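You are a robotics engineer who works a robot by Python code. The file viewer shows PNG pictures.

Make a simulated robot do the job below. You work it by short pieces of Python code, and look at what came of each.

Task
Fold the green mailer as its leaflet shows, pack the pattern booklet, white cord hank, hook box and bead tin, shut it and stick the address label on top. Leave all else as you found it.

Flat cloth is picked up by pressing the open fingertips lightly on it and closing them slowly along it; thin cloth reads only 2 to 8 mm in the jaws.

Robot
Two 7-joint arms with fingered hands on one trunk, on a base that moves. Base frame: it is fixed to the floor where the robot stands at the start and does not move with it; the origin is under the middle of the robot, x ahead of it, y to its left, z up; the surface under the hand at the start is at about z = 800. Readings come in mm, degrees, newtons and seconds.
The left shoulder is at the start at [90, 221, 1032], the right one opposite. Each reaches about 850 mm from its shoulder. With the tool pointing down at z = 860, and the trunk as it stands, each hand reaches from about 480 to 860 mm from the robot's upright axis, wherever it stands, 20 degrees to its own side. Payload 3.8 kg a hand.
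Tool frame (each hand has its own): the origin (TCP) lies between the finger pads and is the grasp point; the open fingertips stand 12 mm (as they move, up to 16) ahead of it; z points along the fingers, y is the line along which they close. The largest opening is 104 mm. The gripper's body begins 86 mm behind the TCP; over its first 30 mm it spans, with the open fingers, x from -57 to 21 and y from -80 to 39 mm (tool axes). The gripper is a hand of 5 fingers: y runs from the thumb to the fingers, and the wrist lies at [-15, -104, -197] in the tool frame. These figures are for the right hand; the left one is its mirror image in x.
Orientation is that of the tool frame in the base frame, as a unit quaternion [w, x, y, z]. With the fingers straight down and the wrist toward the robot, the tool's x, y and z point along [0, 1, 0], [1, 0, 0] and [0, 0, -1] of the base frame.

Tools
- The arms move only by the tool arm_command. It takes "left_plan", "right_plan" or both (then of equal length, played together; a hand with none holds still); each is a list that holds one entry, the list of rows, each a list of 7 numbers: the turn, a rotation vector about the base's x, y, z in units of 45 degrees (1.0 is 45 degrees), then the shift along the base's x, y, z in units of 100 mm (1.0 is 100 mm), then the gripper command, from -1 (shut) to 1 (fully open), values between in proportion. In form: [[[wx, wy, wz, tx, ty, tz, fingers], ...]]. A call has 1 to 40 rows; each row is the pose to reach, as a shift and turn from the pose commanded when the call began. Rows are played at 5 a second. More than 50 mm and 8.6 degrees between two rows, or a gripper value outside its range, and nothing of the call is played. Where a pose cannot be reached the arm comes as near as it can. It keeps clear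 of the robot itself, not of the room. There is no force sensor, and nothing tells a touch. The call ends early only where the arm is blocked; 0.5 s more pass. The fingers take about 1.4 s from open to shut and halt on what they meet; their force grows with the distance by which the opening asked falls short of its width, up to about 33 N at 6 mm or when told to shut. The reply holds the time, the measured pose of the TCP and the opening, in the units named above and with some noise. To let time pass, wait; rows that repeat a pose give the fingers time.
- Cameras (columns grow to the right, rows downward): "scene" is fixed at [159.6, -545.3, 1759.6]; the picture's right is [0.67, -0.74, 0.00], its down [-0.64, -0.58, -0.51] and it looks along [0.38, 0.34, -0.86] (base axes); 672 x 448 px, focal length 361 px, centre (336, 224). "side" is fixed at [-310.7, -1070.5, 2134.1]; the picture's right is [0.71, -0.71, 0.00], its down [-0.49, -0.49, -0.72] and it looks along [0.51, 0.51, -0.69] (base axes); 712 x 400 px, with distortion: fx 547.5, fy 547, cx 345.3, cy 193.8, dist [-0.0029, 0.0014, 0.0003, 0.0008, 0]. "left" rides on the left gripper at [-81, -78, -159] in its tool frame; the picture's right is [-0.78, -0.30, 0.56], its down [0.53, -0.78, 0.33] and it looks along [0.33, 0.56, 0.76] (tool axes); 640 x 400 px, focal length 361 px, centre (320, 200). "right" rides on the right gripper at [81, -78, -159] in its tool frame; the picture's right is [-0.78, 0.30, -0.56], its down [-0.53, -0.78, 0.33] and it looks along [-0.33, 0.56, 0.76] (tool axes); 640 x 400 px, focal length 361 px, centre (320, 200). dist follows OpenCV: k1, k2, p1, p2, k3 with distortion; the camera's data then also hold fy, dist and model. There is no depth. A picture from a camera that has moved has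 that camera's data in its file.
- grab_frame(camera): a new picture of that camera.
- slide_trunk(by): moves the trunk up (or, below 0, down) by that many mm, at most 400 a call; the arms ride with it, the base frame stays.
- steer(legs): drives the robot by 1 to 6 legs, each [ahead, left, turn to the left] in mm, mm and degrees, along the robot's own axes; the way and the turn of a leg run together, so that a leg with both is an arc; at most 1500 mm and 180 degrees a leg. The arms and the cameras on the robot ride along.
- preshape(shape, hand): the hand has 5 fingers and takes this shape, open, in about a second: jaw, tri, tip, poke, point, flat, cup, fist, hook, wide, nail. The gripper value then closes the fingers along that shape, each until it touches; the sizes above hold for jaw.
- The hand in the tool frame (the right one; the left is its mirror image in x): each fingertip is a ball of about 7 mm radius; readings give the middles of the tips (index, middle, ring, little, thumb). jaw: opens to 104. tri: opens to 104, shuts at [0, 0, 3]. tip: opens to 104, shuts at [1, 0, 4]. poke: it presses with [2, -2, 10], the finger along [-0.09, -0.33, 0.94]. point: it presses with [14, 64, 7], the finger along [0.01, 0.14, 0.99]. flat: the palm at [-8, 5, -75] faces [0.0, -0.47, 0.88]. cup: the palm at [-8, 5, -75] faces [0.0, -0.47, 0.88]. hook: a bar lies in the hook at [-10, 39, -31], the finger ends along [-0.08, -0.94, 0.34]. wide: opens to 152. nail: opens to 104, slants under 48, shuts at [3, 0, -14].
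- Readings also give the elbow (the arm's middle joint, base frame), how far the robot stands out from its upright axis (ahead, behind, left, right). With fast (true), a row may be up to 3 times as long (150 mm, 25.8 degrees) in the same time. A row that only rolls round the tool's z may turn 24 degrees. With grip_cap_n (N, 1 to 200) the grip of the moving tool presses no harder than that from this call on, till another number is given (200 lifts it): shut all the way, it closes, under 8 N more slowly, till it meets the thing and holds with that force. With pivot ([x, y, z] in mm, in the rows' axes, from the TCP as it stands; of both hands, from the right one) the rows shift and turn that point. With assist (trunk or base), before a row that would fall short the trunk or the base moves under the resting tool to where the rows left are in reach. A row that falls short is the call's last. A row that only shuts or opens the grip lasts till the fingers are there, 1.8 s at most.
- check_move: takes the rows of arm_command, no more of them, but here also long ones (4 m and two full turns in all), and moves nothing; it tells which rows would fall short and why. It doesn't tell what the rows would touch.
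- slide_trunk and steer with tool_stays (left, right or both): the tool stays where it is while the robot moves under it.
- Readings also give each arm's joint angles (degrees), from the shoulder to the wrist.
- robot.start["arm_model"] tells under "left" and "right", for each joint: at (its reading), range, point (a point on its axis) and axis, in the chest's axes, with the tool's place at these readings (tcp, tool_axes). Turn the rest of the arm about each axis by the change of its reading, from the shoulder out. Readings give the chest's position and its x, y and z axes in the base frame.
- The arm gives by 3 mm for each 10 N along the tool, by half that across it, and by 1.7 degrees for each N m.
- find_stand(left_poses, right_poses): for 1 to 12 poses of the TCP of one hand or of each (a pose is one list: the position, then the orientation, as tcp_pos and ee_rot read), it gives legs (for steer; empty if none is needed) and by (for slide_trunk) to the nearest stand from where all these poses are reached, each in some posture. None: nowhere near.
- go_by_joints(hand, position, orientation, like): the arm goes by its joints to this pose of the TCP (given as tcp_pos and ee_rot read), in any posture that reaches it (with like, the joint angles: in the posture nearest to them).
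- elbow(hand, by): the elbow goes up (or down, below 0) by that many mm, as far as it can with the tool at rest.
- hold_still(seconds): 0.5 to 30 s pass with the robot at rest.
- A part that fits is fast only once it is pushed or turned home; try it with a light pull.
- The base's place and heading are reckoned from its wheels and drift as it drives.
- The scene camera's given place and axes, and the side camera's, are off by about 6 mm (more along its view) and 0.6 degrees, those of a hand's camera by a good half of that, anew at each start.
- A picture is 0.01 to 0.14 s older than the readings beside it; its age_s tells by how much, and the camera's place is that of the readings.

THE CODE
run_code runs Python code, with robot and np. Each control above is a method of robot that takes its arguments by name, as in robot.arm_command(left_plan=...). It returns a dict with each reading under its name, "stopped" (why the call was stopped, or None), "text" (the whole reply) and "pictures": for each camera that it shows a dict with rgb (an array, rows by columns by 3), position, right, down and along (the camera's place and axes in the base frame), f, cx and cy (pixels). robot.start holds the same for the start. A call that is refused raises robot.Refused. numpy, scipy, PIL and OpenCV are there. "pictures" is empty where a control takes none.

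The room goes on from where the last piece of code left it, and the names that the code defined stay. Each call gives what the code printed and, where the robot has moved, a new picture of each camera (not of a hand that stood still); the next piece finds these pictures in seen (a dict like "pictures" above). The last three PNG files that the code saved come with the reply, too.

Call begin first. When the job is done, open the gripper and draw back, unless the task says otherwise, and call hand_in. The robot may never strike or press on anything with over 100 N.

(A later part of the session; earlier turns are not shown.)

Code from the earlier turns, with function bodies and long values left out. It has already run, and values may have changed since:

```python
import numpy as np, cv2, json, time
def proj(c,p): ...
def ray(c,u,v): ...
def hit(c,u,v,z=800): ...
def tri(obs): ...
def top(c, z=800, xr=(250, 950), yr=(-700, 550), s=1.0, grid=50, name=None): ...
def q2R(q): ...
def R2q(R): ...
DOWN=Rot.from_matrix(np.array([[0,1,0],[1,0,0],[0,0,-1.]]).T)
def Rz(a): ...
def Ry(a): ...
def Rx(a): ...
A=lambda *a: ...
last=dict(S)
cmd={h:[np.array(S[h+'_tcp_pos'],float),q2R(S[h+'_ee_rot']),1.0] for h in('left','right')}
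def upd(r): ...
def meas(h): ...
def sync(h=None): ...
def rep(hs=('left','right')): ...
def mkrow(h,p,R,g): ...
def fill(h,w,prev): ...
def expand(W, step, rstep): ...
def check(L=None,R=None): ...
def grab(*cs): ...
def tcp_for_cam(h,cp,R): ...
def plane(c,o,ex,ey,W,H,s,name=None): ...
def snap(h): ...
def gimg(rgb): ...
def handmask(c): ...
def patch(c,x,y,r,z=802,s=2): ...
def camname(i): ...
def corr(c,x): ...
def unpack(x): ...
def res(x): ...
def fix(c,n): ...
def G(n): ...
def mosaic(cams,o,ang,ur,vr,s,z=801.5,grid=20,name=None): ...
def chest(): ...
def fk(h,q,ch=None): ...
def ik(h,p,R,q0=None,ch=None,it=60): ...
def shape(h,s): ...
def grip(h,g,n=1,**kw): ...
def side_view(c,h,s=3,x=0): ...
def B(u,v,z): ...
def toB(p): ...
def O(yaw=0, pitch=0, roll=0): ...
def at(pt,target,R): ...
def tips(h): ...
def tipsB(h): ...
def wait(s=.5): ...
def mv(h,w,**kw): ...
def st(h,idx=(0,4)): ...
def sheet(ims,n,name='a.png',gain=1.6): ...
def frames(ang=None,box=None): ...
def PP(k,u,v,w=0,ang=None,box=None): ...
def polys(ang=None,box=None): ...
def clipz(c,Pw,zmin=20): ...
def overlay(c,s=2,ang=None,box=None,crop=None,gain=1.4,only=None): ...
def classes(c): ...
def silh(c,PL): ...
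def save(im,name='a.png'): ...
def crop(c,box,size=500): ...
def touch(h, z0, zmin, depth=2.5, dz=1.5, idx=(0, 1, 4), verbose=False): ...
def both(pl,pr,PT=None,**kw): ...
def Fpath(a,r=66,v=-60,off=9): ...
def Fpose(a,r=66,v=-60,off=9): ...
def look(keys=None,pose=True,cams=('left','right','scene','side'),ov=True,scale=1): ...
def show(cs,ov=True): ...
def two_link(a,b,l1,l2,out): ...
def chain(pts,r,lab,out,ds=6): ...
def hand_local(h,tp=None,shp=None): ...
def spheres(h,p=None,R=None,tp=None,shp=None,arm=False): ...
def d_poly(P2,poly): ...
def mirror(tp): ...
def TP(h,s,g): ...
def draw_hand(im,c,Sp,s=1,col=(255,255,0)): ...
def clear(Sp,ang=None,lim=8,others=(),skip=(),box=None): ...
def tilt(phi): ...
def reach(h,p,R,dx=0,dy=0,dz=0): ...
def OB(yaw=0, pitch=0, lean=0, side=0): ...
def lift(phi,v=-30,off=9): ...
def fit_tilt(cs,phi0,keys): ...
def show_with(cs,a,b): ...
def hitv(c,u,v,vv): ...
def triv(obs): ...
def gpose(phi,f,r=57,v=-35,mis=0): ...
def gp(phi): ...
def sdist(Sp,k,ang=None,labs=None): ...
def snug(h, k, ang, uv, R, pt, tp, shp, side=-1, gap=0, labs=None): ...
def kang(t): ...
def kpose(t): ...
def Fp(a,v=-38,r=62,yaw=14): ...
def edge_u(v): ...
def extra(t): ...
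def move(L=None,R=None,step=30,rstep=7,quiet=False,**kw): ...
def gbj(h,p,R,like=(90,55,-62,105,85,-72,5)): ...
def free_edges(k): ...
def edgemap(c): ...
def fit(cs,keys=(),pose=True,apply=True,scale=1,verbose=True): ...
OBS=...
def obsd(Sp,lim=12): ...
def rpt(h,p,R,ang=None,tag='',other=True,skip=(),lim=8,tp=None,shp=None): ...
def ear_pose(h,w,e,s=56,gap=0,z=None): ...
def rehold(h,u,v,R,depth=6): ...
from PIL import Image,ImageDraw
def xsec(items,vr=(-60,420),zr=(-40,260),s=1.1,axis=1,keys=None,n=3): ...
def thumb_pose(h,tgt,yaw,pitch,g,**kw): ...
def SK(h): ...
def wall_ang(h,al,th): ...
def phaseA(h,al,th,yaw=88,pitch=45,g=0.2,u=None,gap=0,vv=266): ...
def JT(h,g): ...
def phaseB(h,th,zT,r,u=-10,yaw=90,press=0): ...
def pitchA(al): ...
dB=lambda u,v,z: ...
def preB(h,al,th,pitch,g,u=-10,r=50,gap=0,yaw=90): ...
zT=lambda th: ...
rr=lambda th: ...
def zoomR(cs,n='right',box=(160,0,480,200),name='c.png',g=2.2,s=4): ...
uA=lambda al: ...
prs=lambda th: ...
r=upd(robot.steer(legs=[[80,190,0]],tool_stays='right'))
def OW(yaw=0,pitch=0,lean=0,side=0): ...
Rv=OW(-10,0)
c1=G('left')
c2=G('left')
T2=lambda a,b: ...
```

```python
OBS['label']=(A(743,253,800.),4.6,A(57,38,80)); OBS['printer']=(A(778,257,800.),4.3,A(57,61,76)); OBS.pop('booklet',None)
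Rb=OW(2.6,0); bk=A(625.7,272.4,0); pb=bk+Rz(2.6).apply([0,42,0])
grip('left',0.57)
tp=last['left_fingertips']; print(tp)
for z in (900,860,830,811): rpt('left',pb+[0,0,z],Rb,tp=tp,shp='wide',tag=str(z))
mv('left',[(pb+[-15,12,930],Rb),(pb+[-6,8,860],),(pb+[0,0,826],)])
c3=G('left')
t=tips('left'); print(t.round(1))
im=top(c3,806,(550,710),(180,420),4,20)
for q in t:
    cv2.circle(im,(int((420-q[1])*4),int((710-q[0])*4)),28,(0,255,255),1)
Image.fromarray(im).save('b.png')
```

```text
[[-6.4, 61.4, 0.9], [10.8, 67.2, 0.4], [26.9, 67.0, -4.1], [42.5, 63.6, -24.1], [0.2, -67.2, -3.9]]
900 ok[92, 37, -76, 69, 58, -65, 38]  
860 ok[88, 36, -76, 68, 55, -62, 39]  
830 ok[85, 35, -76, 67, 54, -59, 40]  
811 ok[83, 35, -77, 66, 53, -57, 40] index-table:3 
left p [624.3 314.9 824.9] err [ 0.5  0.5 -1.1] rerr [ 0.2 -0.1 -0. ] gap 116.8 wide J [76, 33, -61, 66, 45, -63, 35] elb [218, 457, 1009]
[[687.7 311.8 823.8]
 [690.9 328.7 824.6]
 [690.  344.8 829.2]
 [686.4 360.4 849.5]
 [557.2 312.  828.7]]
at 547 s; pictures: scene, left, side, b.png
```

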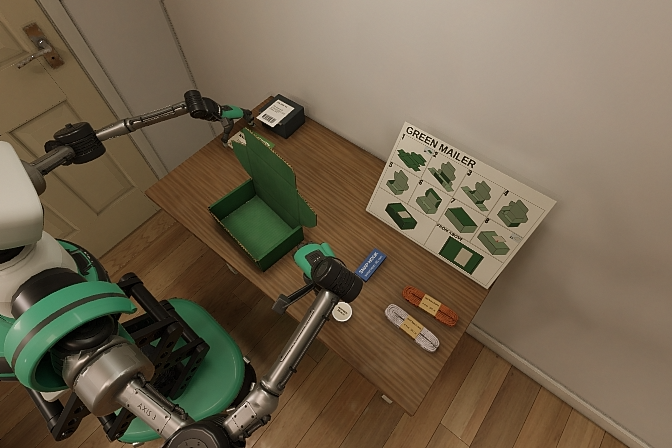

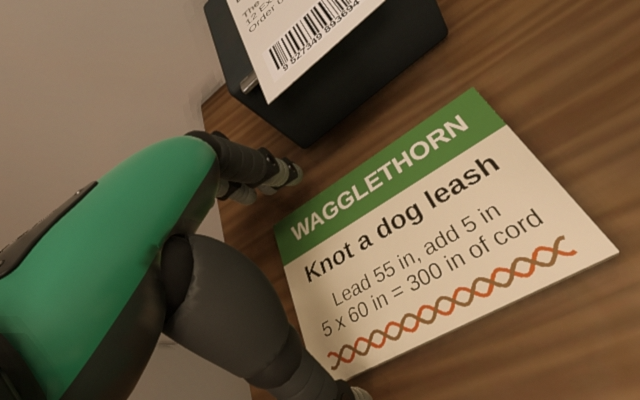

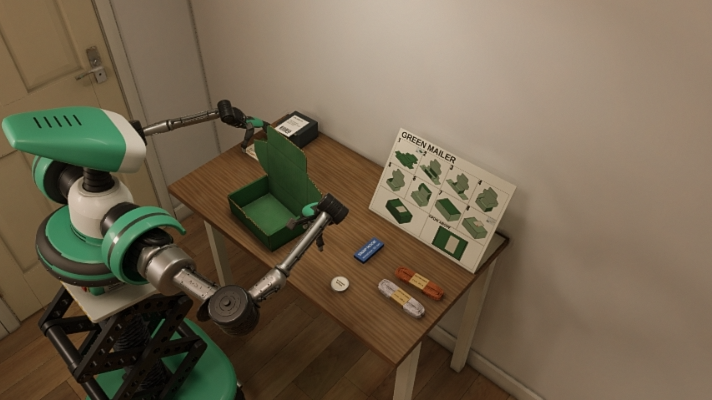

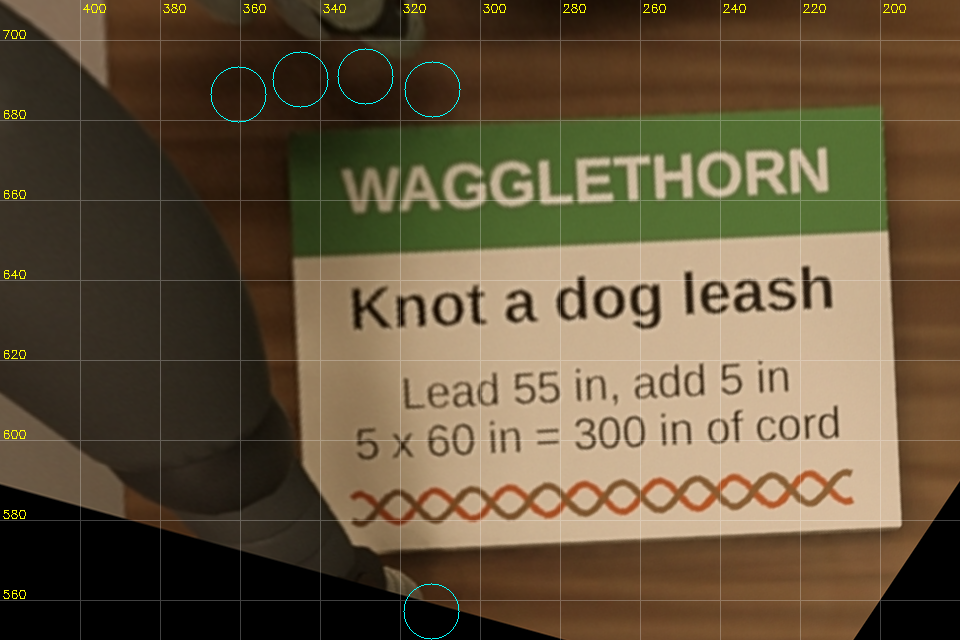

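```python
Rb=OW(2.6,1.5); pb2=pb+[3,-2,0]
mv('left',[(pb2+[0,0,815],Rb)])
z=touch('left',11,2,depth=1.8,dz=1.5)
print(tips('left').round(1))
grip('left',-1,n=3,grip_cap_n=12)
st('left',(0,1,4)); print(tips('left').round(1))
p=cmd['left'][0].copy()
mv('left',[(p+[0,0,4],),(p+[0,0,10],),(p+[-4,0,22],)],step=8)
st('left',(0,1,4))
```

```text
left p [627.1 313.2 814.8] err [ 0.3  0.8 -0.2] rerr [ 0.1 -0.1 -0.1] gap 116.8 wide J [75, 32, -61, 66, 43, -60, 36] elb [213, 454, 1008]
l cmd [187.5 340.5   3.5] err [-0.2  0.4  2.4] rot [-0.   0.  -0.1] gap 120.4 | i [-6.0, 66.1, -1.8] B[253.6 343.5   9.4] | m [10.8, 67.2, 0.4] B[252.5 360.3   7.2] | t [0.5, -67.5, -2.5] B[120.3 332.7   6.7]
[[692.8 309.7 809.4]
 [693.3 326.5 807.2]
 [692.2 342.6 811.7]
 [688.1 358.3 831.8]
 [559.1 310.3 806.7]]
l cmd [187.5 340.5   3.5] err [0.9 0.2 5.4] rot [-0.  -0.4 -0.2] gap 103.1 | i [-5.9, 56.8, 3.9] B[245.6 342.1   6.9] | m [11.0, 61.6, 2.7] B[248.2 359.5   8.3] | t [0.1, -62.5, 0.0] B[126.4 332.9   6.8]
[[684.8 309.  806.9]
 [688.8 326.1 808.3]
 [679.5 342.2 810.5]
 [676.7 357.7 826. ]
 [565.3 309.9 806.8]]
left p [623.8 313.2 824.2] err [ 1.   0.8 -1.3] rerr [-0.1 -0.2 -0.2] gap 84.6 wide J [75, 33, -61, 68, 43, -62, 36] elb [214, 461, 1004]
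l cmd [183.5 340.2  25.5] err [ 0.9  0.9 -1.3] rot [-0.1 -0.2 -0.2] gap 84.6 | i [-6.1, 45.2, 4.0] B[230.2 340.8  21.6] | m [10.8, 53.1, 3.5] B[235.8 358.6  22.3] | t [0.4, -48.1, 2.7] B[136.8 335.4  20.1]
at 554 s; pictures: scene, left, side
```

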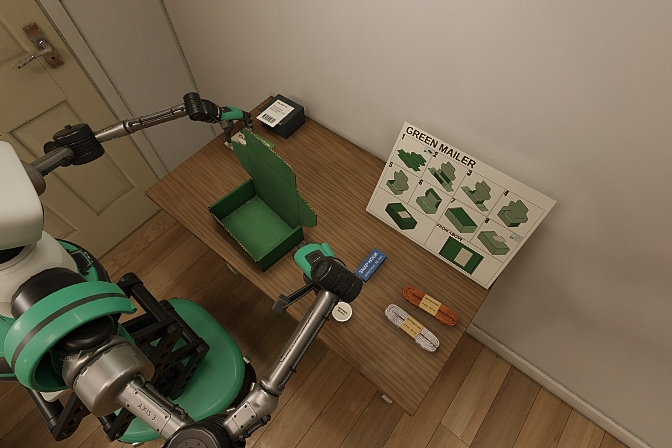

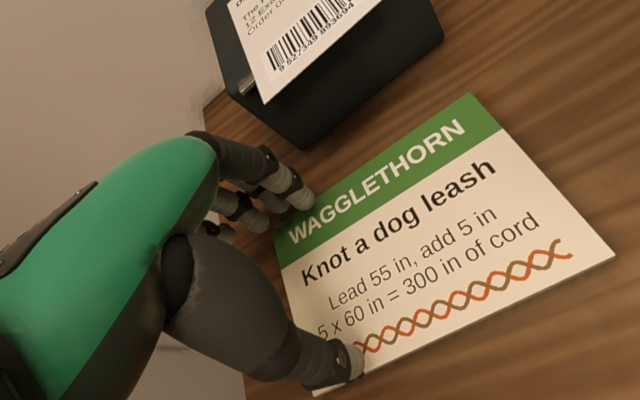

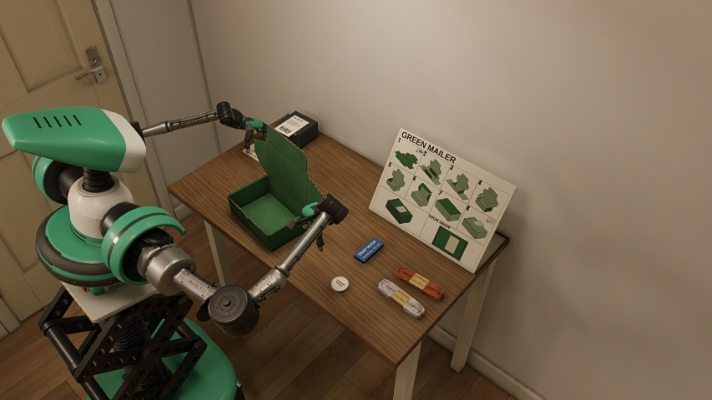

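```python
def bkfit(c,z=806,xr=(480,720),yr=(150,420),name='b.png',s=4):
    im=top(c,z,xr,yr,s,20)
    for q in tips('left'): cv2.circle(im,(int((yr[1]-q[1])*s),int((xr[1]-q[0])*s)),7*s,(0,255,255),1)
    Image.fromarray(im).save(name)
mv('left',[(pb2+[0,0,822],Rb,0.6)]*3,grip_cap_n=200)
mv('left',[(pb2+[0,0,812],),(pb2+[0,0,805.5],)]); st('left',(0,1,4))
mv('left',[(pb2+[-75,0,805.5],)],step=10); st('left',(0,1,4))
mv('left',[(pb2+[-70,0,806],),(pb2+[-70,0,830],)])
bkfit(G('left'))
```

```text
left p [626.7 313.2 821.8] err [-0.1  0.8 -0.2] rerr [-0.1 -0.2 -0.2] gap 108.7 wide J [75, 33, -61, 67, 43, -62, 36] elb [216, 456, 1006]
left p [626.3 314.3 805. ] err [-0.5  1.9 -0.5] rerr [-0.   0.  -0.2] gap 117.3 wide J [74, 32, -61, 66, 42, -60, 36] elb [210, 457, 1001]
l cmd [187.5 340.5   5.5] err [-0.7  1.9 -0.5] rot [-0.   0.  -0.2] gap 117.3 | i [-5.9, 66.4, -0.5] B[253.4 345.    7.2] | m [10.4, 67.7, -1.5] B[252.6 361.3   8.2] | t [0.1, -68.2, -2.6] B[119.2 333.8   5.9]
left p [551.7 312.7 804.2] err [-0.1  0.3 -1.3] rerr [-0.  -0.3 -0.2] gap 122.0 wide J [67, 45, -61, 90, 39, -65, 47] elb [169, 508, 992]
l cmd [112.8 334.1   5.5] err [-0.1  0.3 -1.3] rot [-0.  -0.3 -0.2] gap 122.0 | i [-5.7, 67.6, -2.8] B[180.3 337.4   9.1] | m [10.4, 67.7, -1.5] B[178.4 353.4   7.8] | t [-1.3, -69.0, -2.9] B[ 44.3 324.4   5. ]
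left p [556.5 311.6 830.5] err [-0.3 -0.8  0.5] rerr [-0.  -0.1 -0.2] gap 121.2 wide J [69, 45, -60, 90, 41, -68, 46] elb [177, 508, 1000]
at 561 s; pictures: scene, left, side, b.png
```

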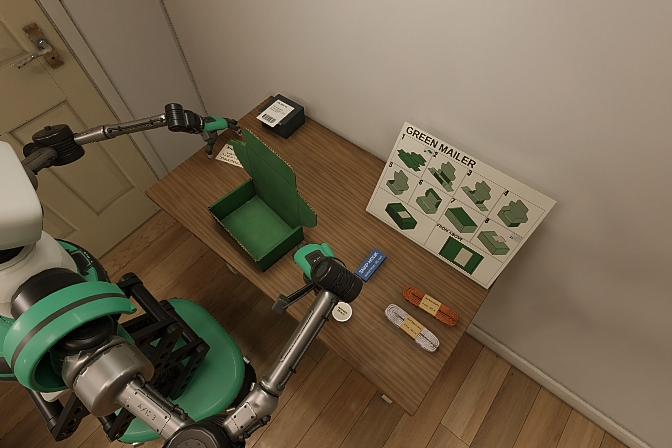

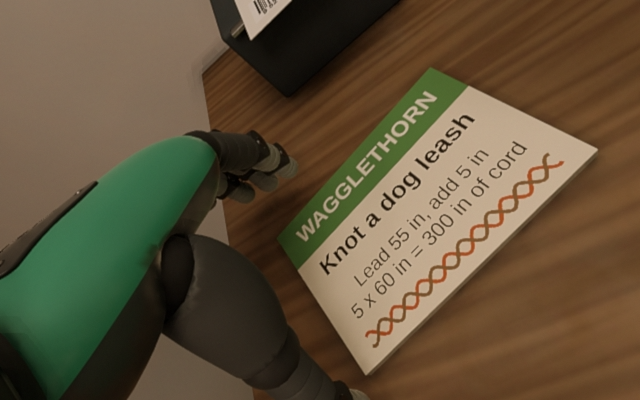

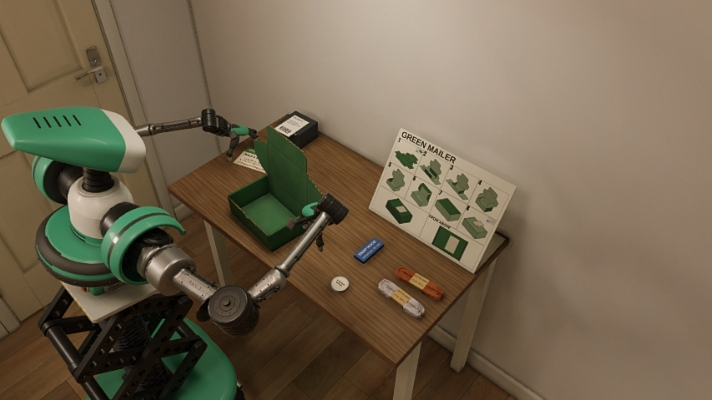

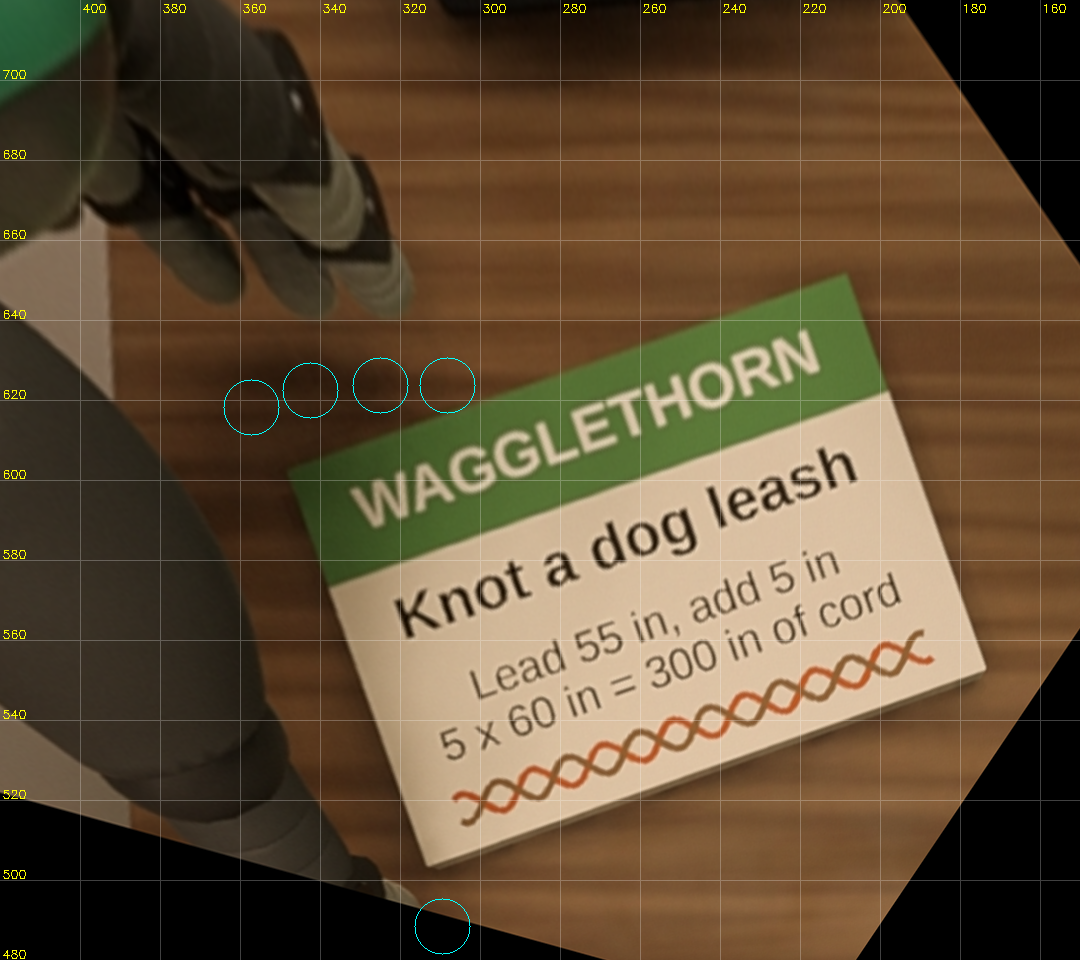

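```python
bk=A(577.3,260.8,0); ya=19.5
tp=last['left_fingertips']
for off in (-3,10):
    for z in (830,806):
        rpt('left',bk+Rz(ya).apply([0,off,0])+[0,0,z],OW(ya,1.5),tp=tp,shp='wide',tag=f'{off} {z}',lim=30)
print(PP('dL',274,177).round(),PP('dL',221,177).round())
```

```text
-3 830 ok[85, 33, -81, 80, 41, -74, 72] cam-dL-:-4 thumb-table:23 
-3 806 ok[82, 32, -81, 79, 38, -72, 73] wrist-dL+:27 cam-dL-:-2 thumb-table:-1 
10 830 ok[85, 35, -81, 82, 41, -74, 72] cam-dL-:-8 thumb-table:23 
10 806 ok[82, 35, -81, 81, 38, -72, 73] cam-dL-:-6 thumb-table:-1 
[504. 158. 999.] [501. 159. 946.]
at 561 s; pictures: none, as the robot has not moved
```

```python
Rb=OW(-2,1.5); th=np.array(last['left_fingertips'][4])
q=lambda x,y,z: at(th,A(x,y,z),Rb)
mv('left',[(q(490,300,830),Rb),(q(490,300,812),),(q(490,300,807.5),)]); st('left',(0,1,4))
mv('left',[(q(538,300,807.5),)],step=8); st('left',(0,1,4))
mv('left',[(q(532,300,808),),(q(530,295,835),)])
bkfit(G('left'))
```

```text
left p [558.2 296.3 806.7] err [ 0.  -0.7  0.2] rerr [ 0.1 -0.2 -0.1] gap 121.1 wide J [69, 43, -63, 88, 42, -63, 43] elb [177, 500, 994]
l cmd [120.5 319.4   6.5] err [ 0.1 -0.7  0.2] rot [ 0.1 -0.2 -0.1] gap 121.1 | i [-5.8, 67.9, -2.1] B[188.6 316.1  10.8] | m [10.4, 67.7, -1.5] B[187.6 332.3  10.2] | t [0.6, -68.2, -2.8] B[ 52.3 315.9   7.5]
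left p [605.8 295.5 807.7] err [-0.4 -1.5  1.2] rerr [ 0.   0.  -0.3] gap 121.0 wide J [73, 35, -62, 73, 44, -60, 35] elb [203, 468, 996]
l cmd [168.3 323.5   6.5] err [-0.3 -1.5  1.2] rot [ 0.   0.  -0.3] gap 121.0 | i [-5.8, 67.5, -2.2] B[235.7 319.2  11.6] | m [10.4, 67.7, -1.5] B[235.1 335.4  10.9] | t [0.6, -68.0, -3.5] B[100.  319.4   9.5]
left p [598.6 293.5 835.5] err [0.4 1.5 1.5] rerr [-0.1 -0.2 -0. ] gap 121.0 wide J [74, 37, -61, 78, 44, -64, 36] elb [203, 474, 1004]
at 564 s; pictures: scene, left, side, b.png
```

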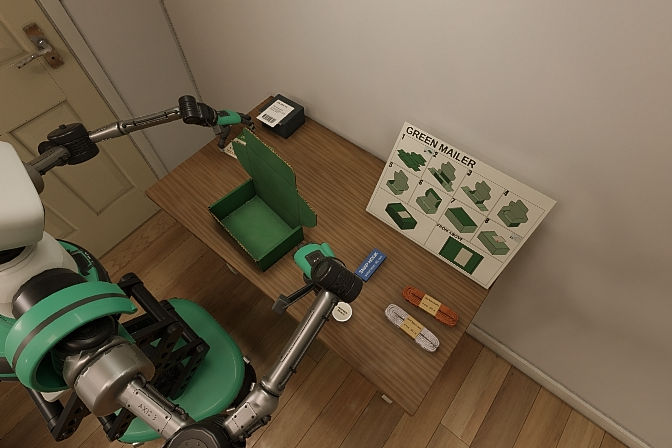

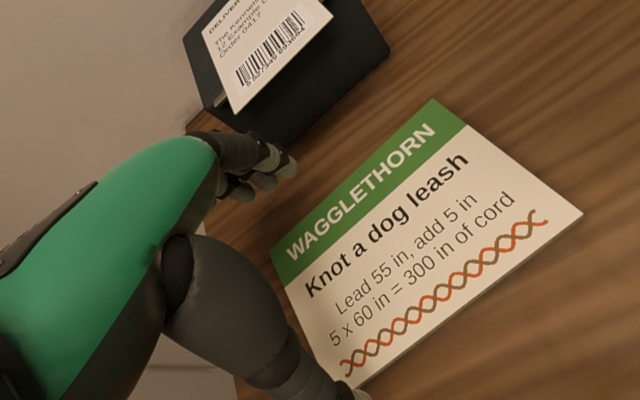

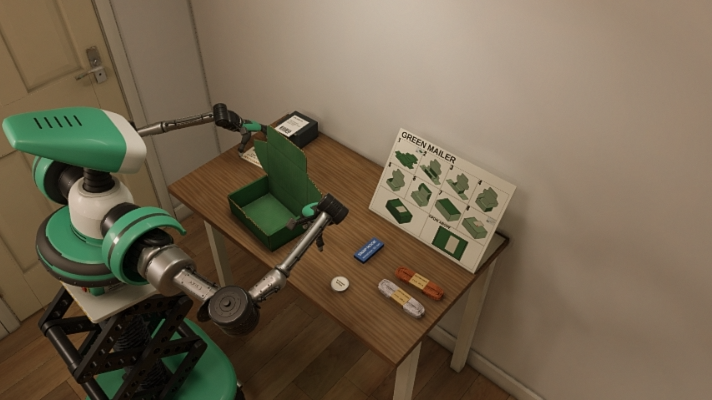

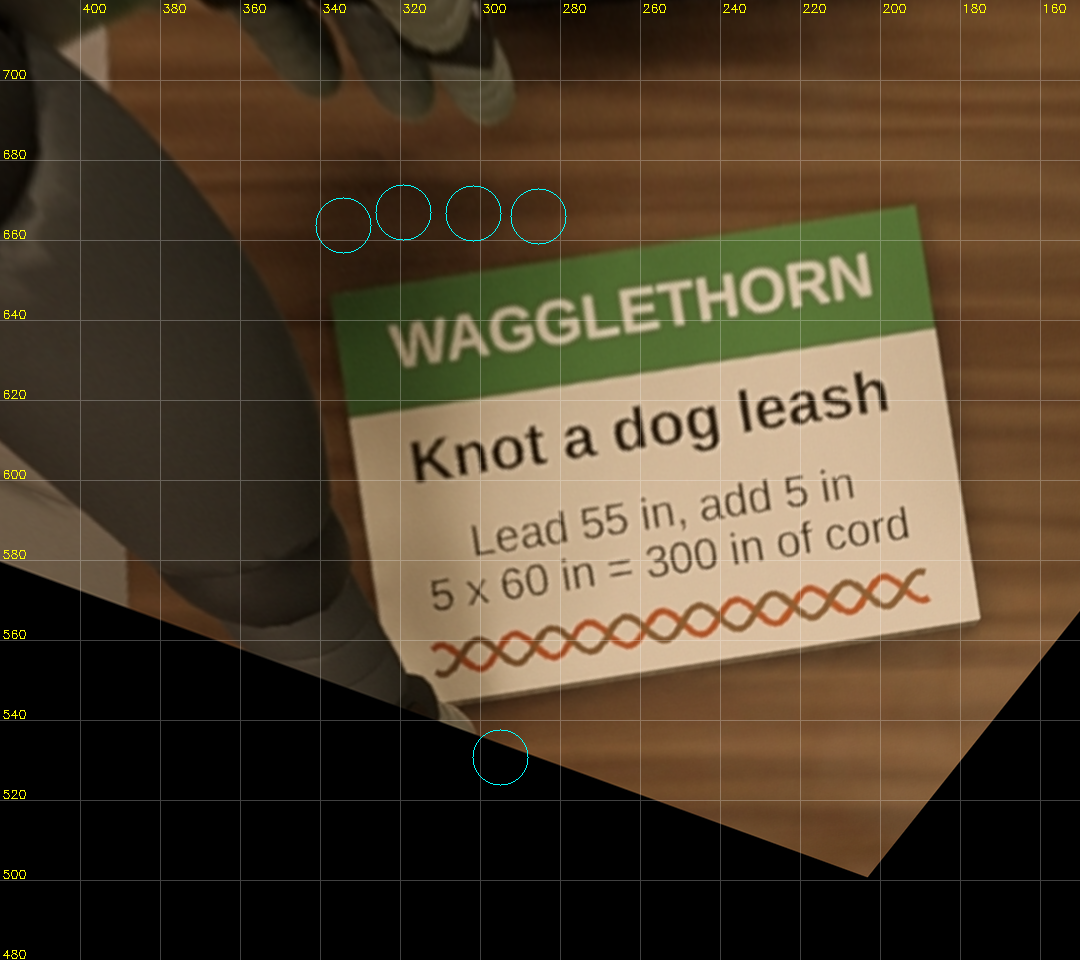

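```python
bk=A(605.7,256,0); ya=8.7; Rb=OW(ya,1.0); pb=bk+Rz(ya).apply([0,3,0])
tp=last['left_fingertips']
for z in (822,806): rpt('left',pb+[0,0,z],Rb,tp=tp,shp='wide',tag=f'{z}',lim=30)
mv('left',[(A(596,292,822),),(pb+[-3,0,820],Rb),(pb+[0,0,812],),(pb+[0,0,805],)])
st('left',(0,1,4))
grip('left',-1,n=4,grip_cap_n=6)
st('left',(0,1,4)); print(tips('left').round(1))
ca=G('left')
p=cmd['left'][0].copy()
mv('left',[(p+[0,0,5],),(p+[0,0,12],)],step=8)
st('left',(0,1,4))
```

```text
822 ok[84, 32, -79, 73, 45, -65, 57] cam-dL-:6 thumb-table:16 index-label:5
806 ok[83, 31, -79, 72, 44, -63, 58] cam-dL-:7 thumb-table:0 index-label:5
left p [605.3 258.4 804.7] err [ 0.1 -0.6 -0.3] rerr [ 0.3 -0.  -0.1] gap 121.0 wide J [74, 28, -64, 72, 35, -68, 51] elb [222, 436, 994]
l cmd [170.6 285.5   5. ] err [ 0.1 -0.6 -0.3] rot [ 0.3 -0.  -0.1] gap 121.0 | i [-5.8, 67.5, -2.2] B[237.7 295.    8.1] | m [10.4, 67.7, -1.5] B[234.1 310.8   7.5] | t [-1.1, -68.0, -3.4] B[104.8 267.9   6.8]
l cmd [170.6 285.5   5. ] err [ 1.9 -0.   4.2] rot [ 0.3 -0.6 -0.1] gap 100.7 | i [-6.3, 54.8, 4.5] B[227.3 292.2   6.2] | m [10.6, 59.0, 3.5] B[227.4 309.6   7.4] | t [-0.4, -63.0, -0.5] B[111.3 270.4   7.9]
[[662.3 260.8 806.2]
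 [663.9 278.1 807.4]
 [654.  293.7 811. ]
 [636.6 306.8 822.5]
 [544.9 249.  807.9]]
left p [604.8 261.2 818.6] err [-0.4  2.2  1.6] rerr [ 0.3 -0.1 -0.2] gap 96.0 wide J [74, 29, -63, 73, 36, -69, 51] elb [220, 441, 1000]
l cmd [170.6 285.5  17. ] err [-0.6  2.2  1.6] rot [ 0.3 -0.1 -0.2] gap 96.0 | i [-6.4, 48.6, 5.6] B[218.8 292.7  14. ] | m [11.5, 58.1, 3.6] B[223.9 312.3  16.2] | t [-0.5, -49.8, 4.3] B[121.7 275.7  13.3]
at 568 s; pictures: scene, left, side
```

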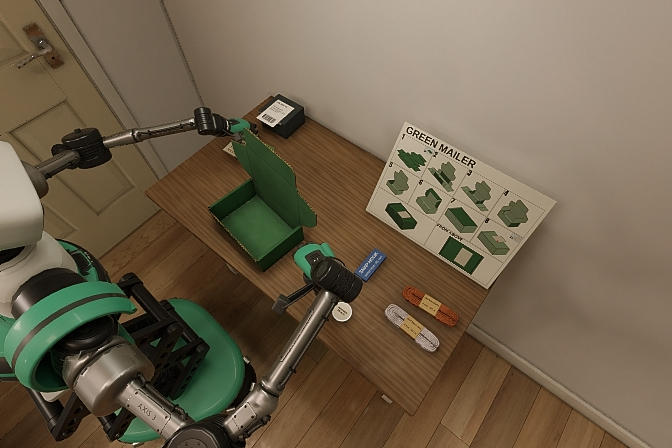

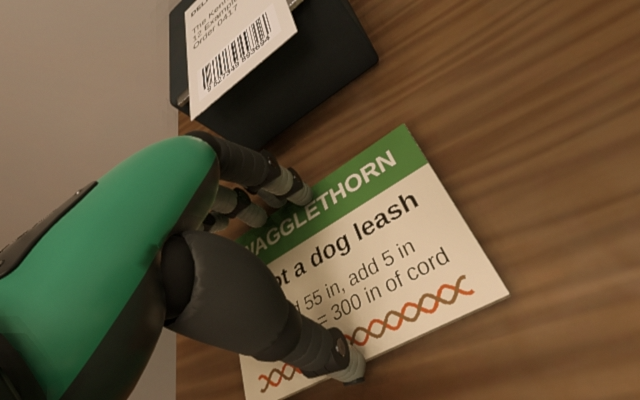

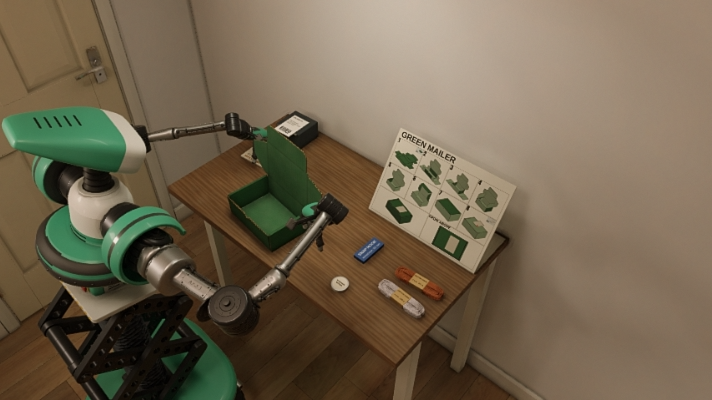

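```python
mv('left',[(pb+[-3,0,822],Rb,0.58)]*3,grip_cap_n=200)
c=G('left'); bkfit(c,name='c.png')
mv('left',[(pb+[0,0,812],),(pb+[0,0,806.5],)])
grip('left',-1,n=3,grip_cap_n=5)
st('left',(0,1,4))
Rb2=OW(0,1.0)
mv('left',[(pb+[-15,32,806.5],Rb2)],step=8,rstep=2)
st('left',(0,1,4))
bkfit(G('left'))
```

```text
left p [602.6 259.9 820.9] err [ 0.4  0.9 -1.1] rerr [ 0.1  0.  -0.1] gap 119.3 wide J [74, 30, -63, 74, 36, -70, 51] elb [219, 443, 1001]
left p [603.3 259.3 807. ] err [-1.9  0.3  0.5] rerr [ 0.1  0.  -0.1] gap 119.2 wide J [73, 29, -64, 72, 35, -68, 51] elb [220, 435, 994]
l cmd [170.6 285.5   6.5] err [-0.8  0.7  3.8] rot [ 0.4 -0.4 -0.1] gap 106.5 | i [-5.7, 57.2, 3.0] B[226.8 294.    8.7] | m [10.7, 59.0, 3.6] B[224.7 310.3   8.2] | t [-0.1, -59.7, 1.0] B[111.8 272.1   7.8]
left p [591.  289.9 810.3] err [ 0.8 -1.1  3.8] rerr [ 0.2 -0.3 -0.2] gap 98.2 wide J [71, 36, -62, 78, 41, -64, 40] elb [197, 474, 996]
l cmd [152.9 316.1   6.5] err [ 0.8 -1.   3.8] rot [ 0.2 -0.3 -0.2] gap 98.2 | i [-7.1, 57.1, 2.3] B[211.3 312.7   9.3] | m [11.6, 60.0, 3.5] B[212.7 331.6   8.2] | t [-0.5, -57.1, 2.0] B[ 97.  309.9   7. ]
at 574 s; pictures: scene, left, side, c.png, b.png
```

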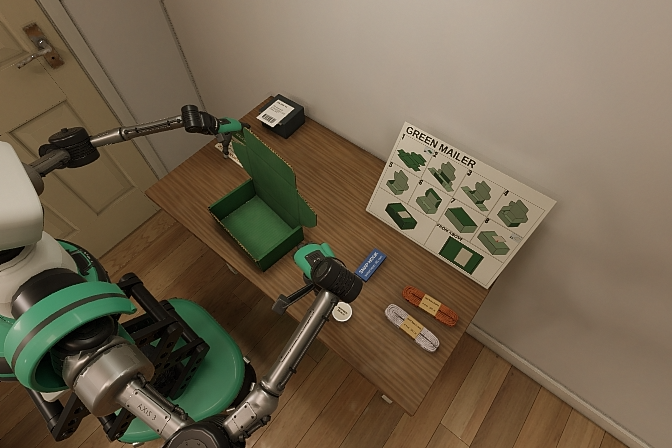

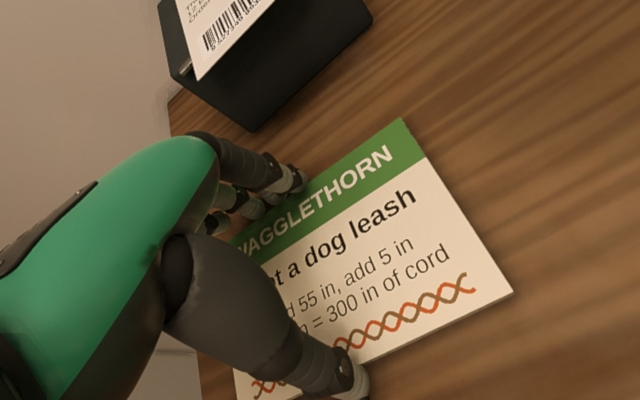

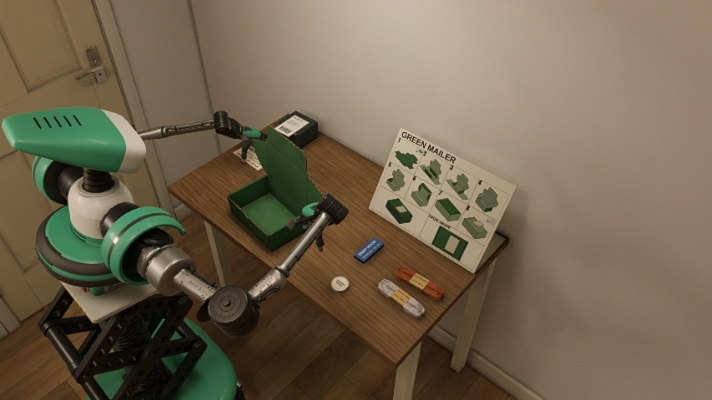

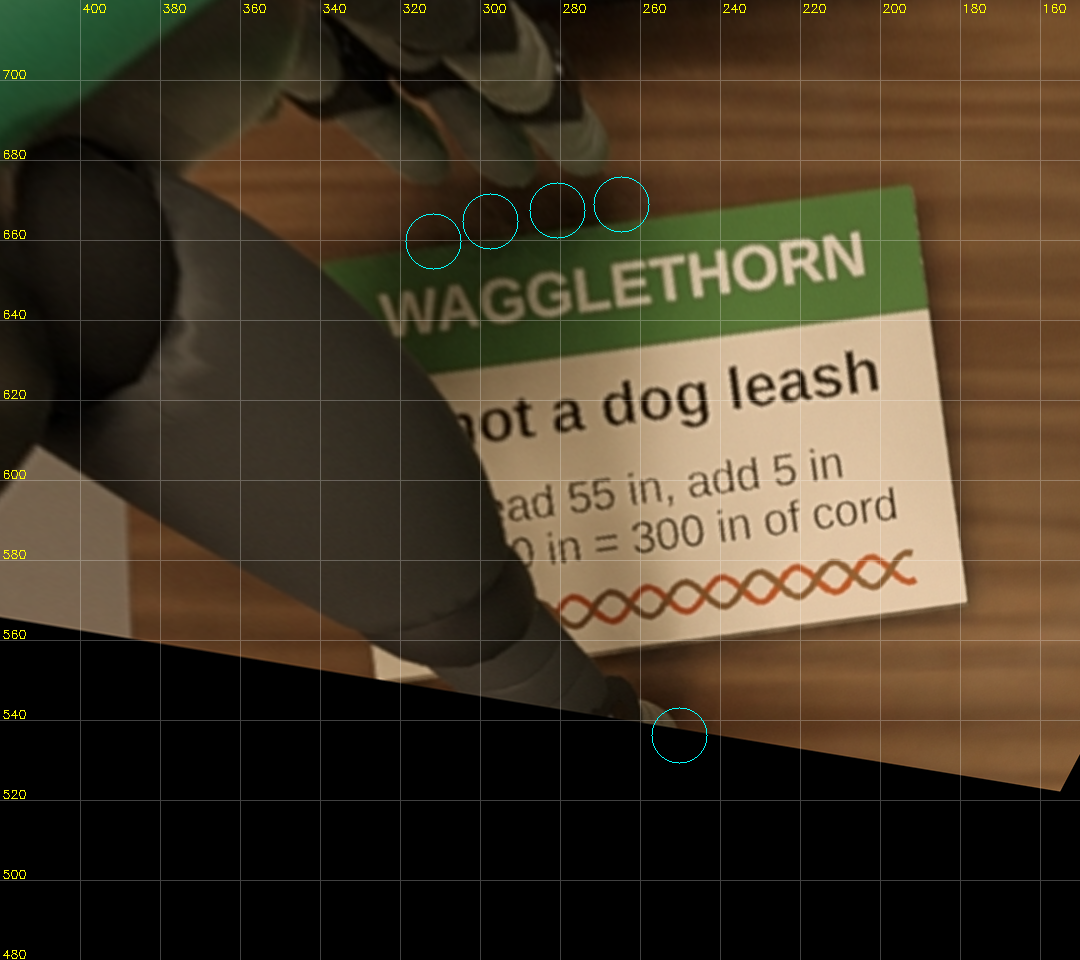

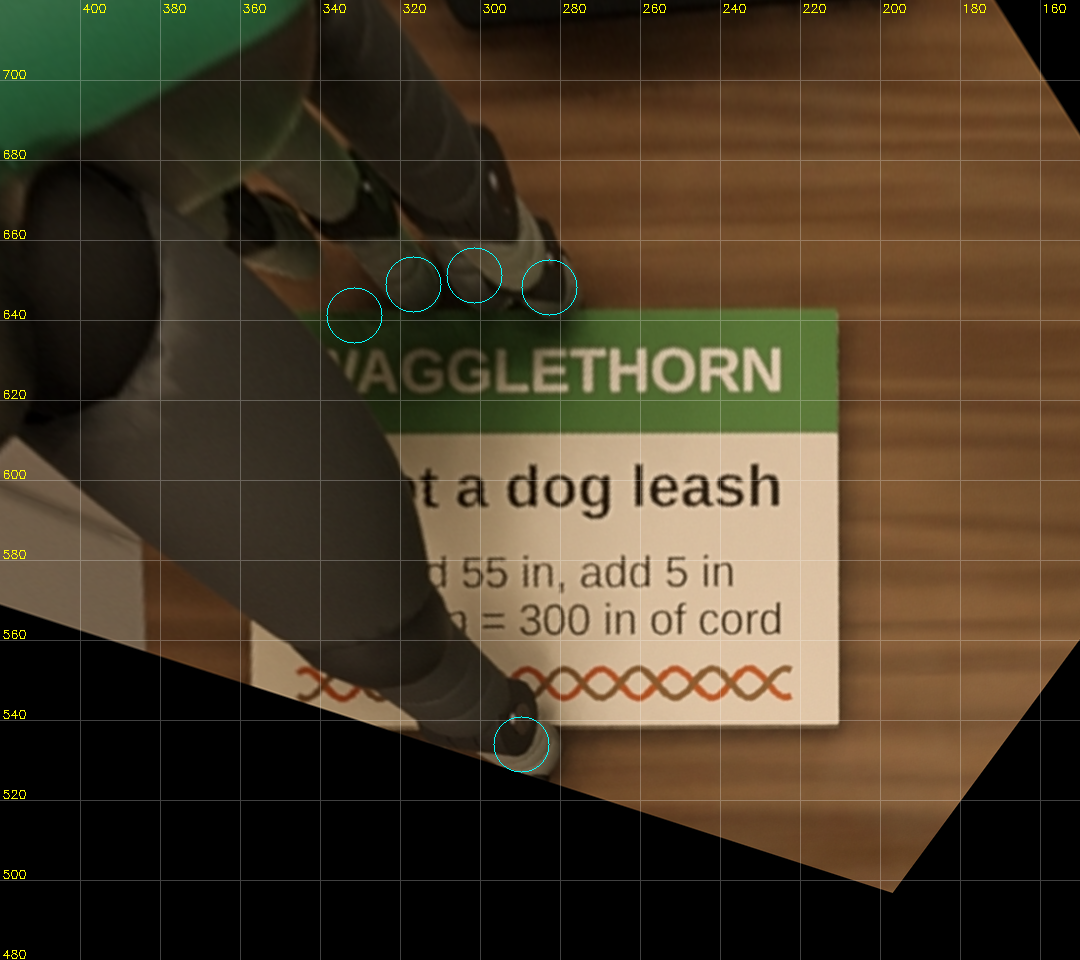

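```python
mv('left',[(A(470,290,807.5),)],step=15); st('left',(0,1,4))
r=upd(robot.steer(legs=[[-190,0,0]],tool_stays='left')); print(extra(r['text']),r['stopped']); sync(); rep()
cmd['left'][0][2]=807.5
mv('left',[(A(400,280,807.5),OW(2.7,1.0)),(A(330,272,807.5),)],step=15); st('left',(0,1,4))
bkfit(G('left'),z=804,xr=(220,460),yr=(130,400))
```

```text
left p [471.8 291.4 810.2] err [1.8 1.4 2.7] rerr [ 0.3 -0.5  0. ] gap 97.4 wide J [62, 54, -62, 111, 37, -70, 56] elb [136, 544, 994]
l cmd [ 33.2 304.9   7.5] err [1.7 1.5 2.7] rot [ 0.3 -0.5  0. ] gap 97.4 | i [-5.9, 57.9, 3.6] B[ 93.1 305.5   8. ] | m [11.6, 60.0, 3.5] B[ 93.7 323.1   8.3] | t [-0.2, -55.8, 2.0] B[-20.6 301.5   6.8]
[] None
left p [472.3 288.8 812.1] err [0. 0. 0.] rerr [0. 0. 0.] gap 98.1 wide J [78, 22, -61, 50, 44, -56, 28] elb [54, 409, 1012]
right p [ 157.3 -299.1 1000.3] err [0. 0. 0.] rerr [0. 0. 0.] gap 78.4 jaw J [70, 87, -43, 95, 122, -88, -60] elb [-182, -407, 1106]
left p [334.  273.5 812.3] err [4.  1.5 4.8] rerr [ 0.  -0.9 -0.3] gap 96.1 wide J [65, 44, -61, 100, 35, -72, 54] elb [-17, 509, 983]
l cmd [-104.7  275.     7.5] err [3.9 1.8 4.8] rot [ 0.  -0.9 -0.3] gap 96.1 | i [-6.1, 56.2, 3.5] B[-44.3 277.9  10.7] | m [11.3, 62.5, 2.9] B[-40.3 296.   11.5] | t [-0.3, -47.2, 3.5] B[-147.5  270.5    7.2]
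at 583 s; pictures: scene, right, left, side, b.png
```

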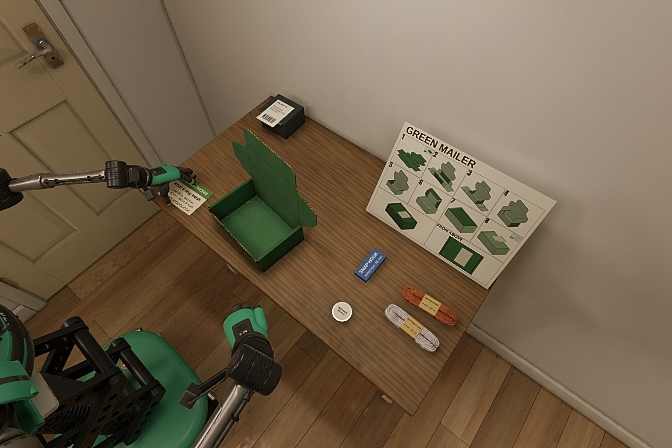

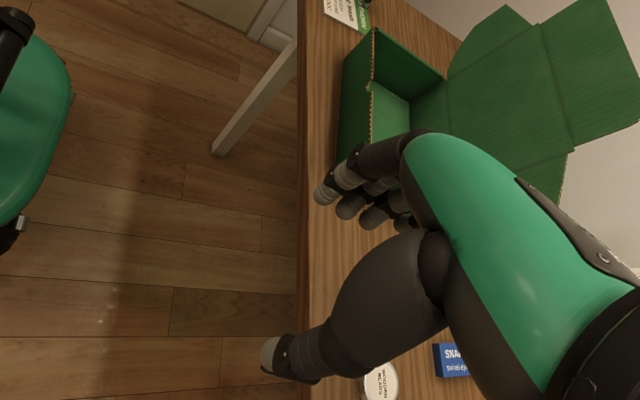

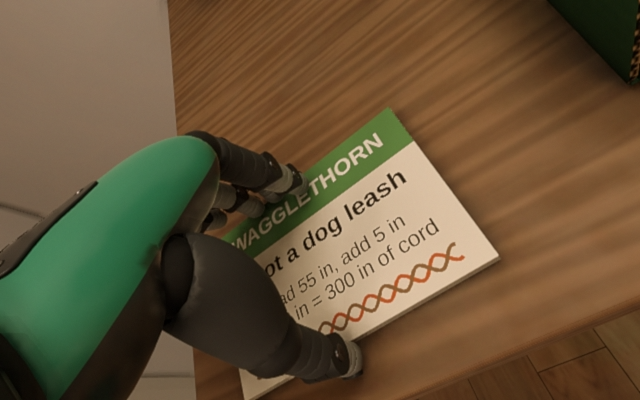

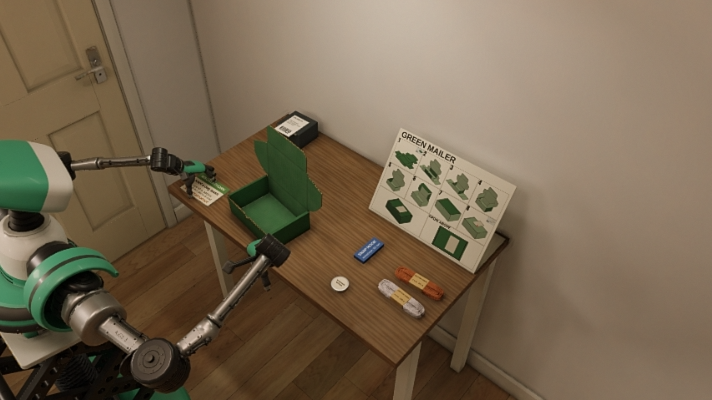

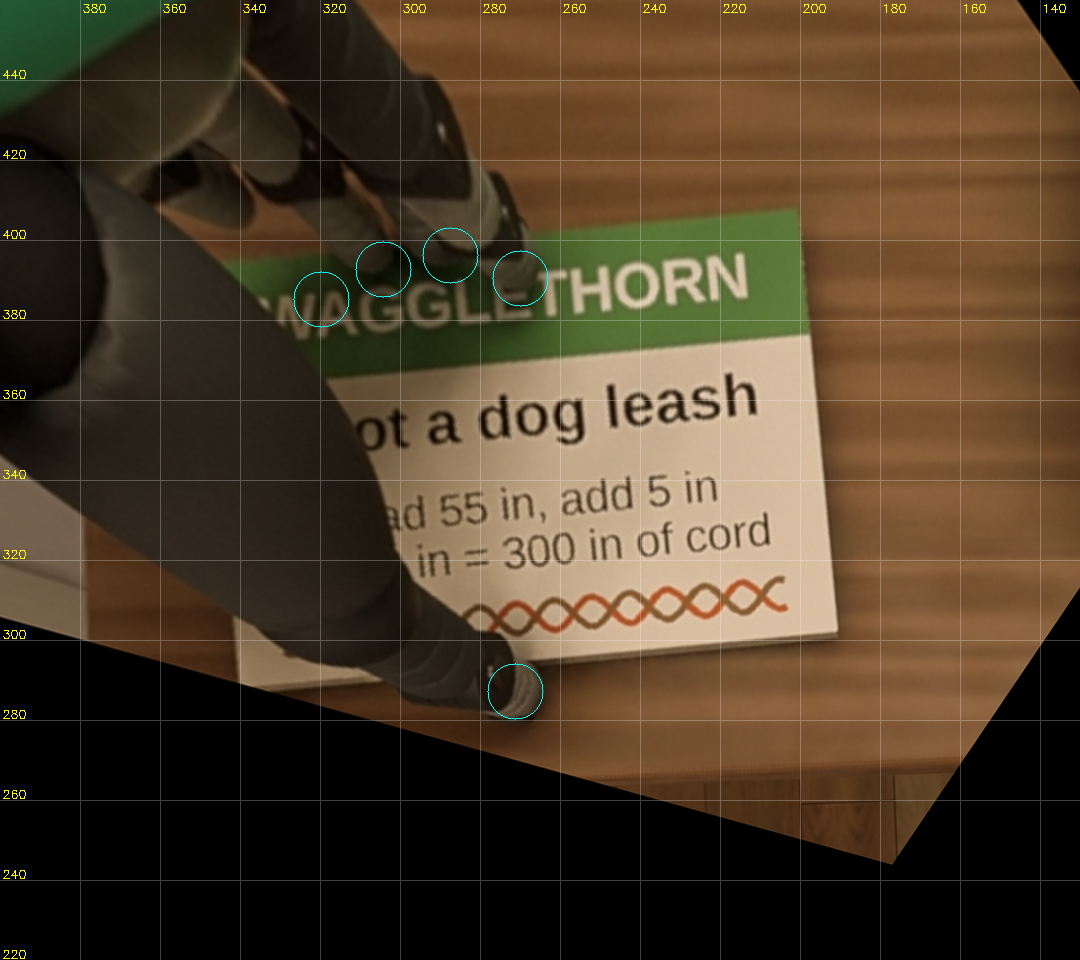

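```python
mv('left',[(A(338,268,824),OW(4,-1.5),0.58)]*3,grip_cap_n=200)
Rb=OW(4,-1.5,side=-4); fi=np.array(last['left_fingertips'][1])
q=lambda x,y,z: at(fi,A(x,y,z),Rb)
mv('left',[(q(414,277,824),Rb),(q(414,277,812),),(q(414,277,806),)]); st('left',(0,1,2,4))
mv('left',[(q(341,274,806),)],step=8); st('left',(0,1,2,4))
mv('left',[(q(346,274,807),),(q(346,274,830),)])
bkfit(G('left'),z=804,xr=(200,440),yr=(130,400))
```

```text
left p [339.4 268.2 828. ] err [1.4 0.2 4. ] rerr [ 0.1  0.2 -0. ] gap 114.6 wide J [68, 41, -60, 96, 39, -76, 52] elb [-3, 498, 989]
left p [350.5 262.3 811.5] err [1.7 0.6 2.6] rerr [ 0.1  0.1 -0.2] gap 114.5 wide J [66, 40, -59, 92, 40, -71, 51] elb [-5, 493, 980]
l cmd [-85.1 266.3   8.9] err [1.6 0.8 2.6] rot [ 0.1  0.1 -0.2] gap 114.5 | i [-6.6, 64.5, 0.8] B[-18.8 270.1   9.1] | m [10.9, 66.1, 0.1] B[-19.8 287.6   8.5] | r [27.4, 67.4, -3.8] B[-20.9 304.4  11.3] | t [-0.2, -67.5, -2.7] B[-150.1  257.    16.4]
left p [279.1 259.4 810.7] err [3.3 0.7 1.8] rerr [ 0.2 -0.  -0.1] gap 114.6 wide J [61, 49, -59, 110, 38, -75, 60] elb [-40, 528, 981]
l cmd [-157.6  257.1    8.9] err [3.2 1.  1.8] rot [ 0.2 -0.  -0.1] gap 114.6 | i [-6.0, 66.0, -0.4] B[-88.3 262.2   9.5] | m [10.9, 66.1, 0.1] B[-90.8 278.9   7.9] | r [27.4, 67.4, -3.8] B[-91.9 295.6  10.6] | t [-0.2, -67.5, -2.7] B[-221.   247.9   15.5]
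left p [283.1 259.4 836.3] err [2.3 0.7 3.4] rerr [ 0.1  0.1 -0.2] gap 114.6 wide J [63, 49, -58, 110, 40, -78, 59] elb [-33, 524, 987]
at 588 s; pictures: scene, left, side, b.png
```

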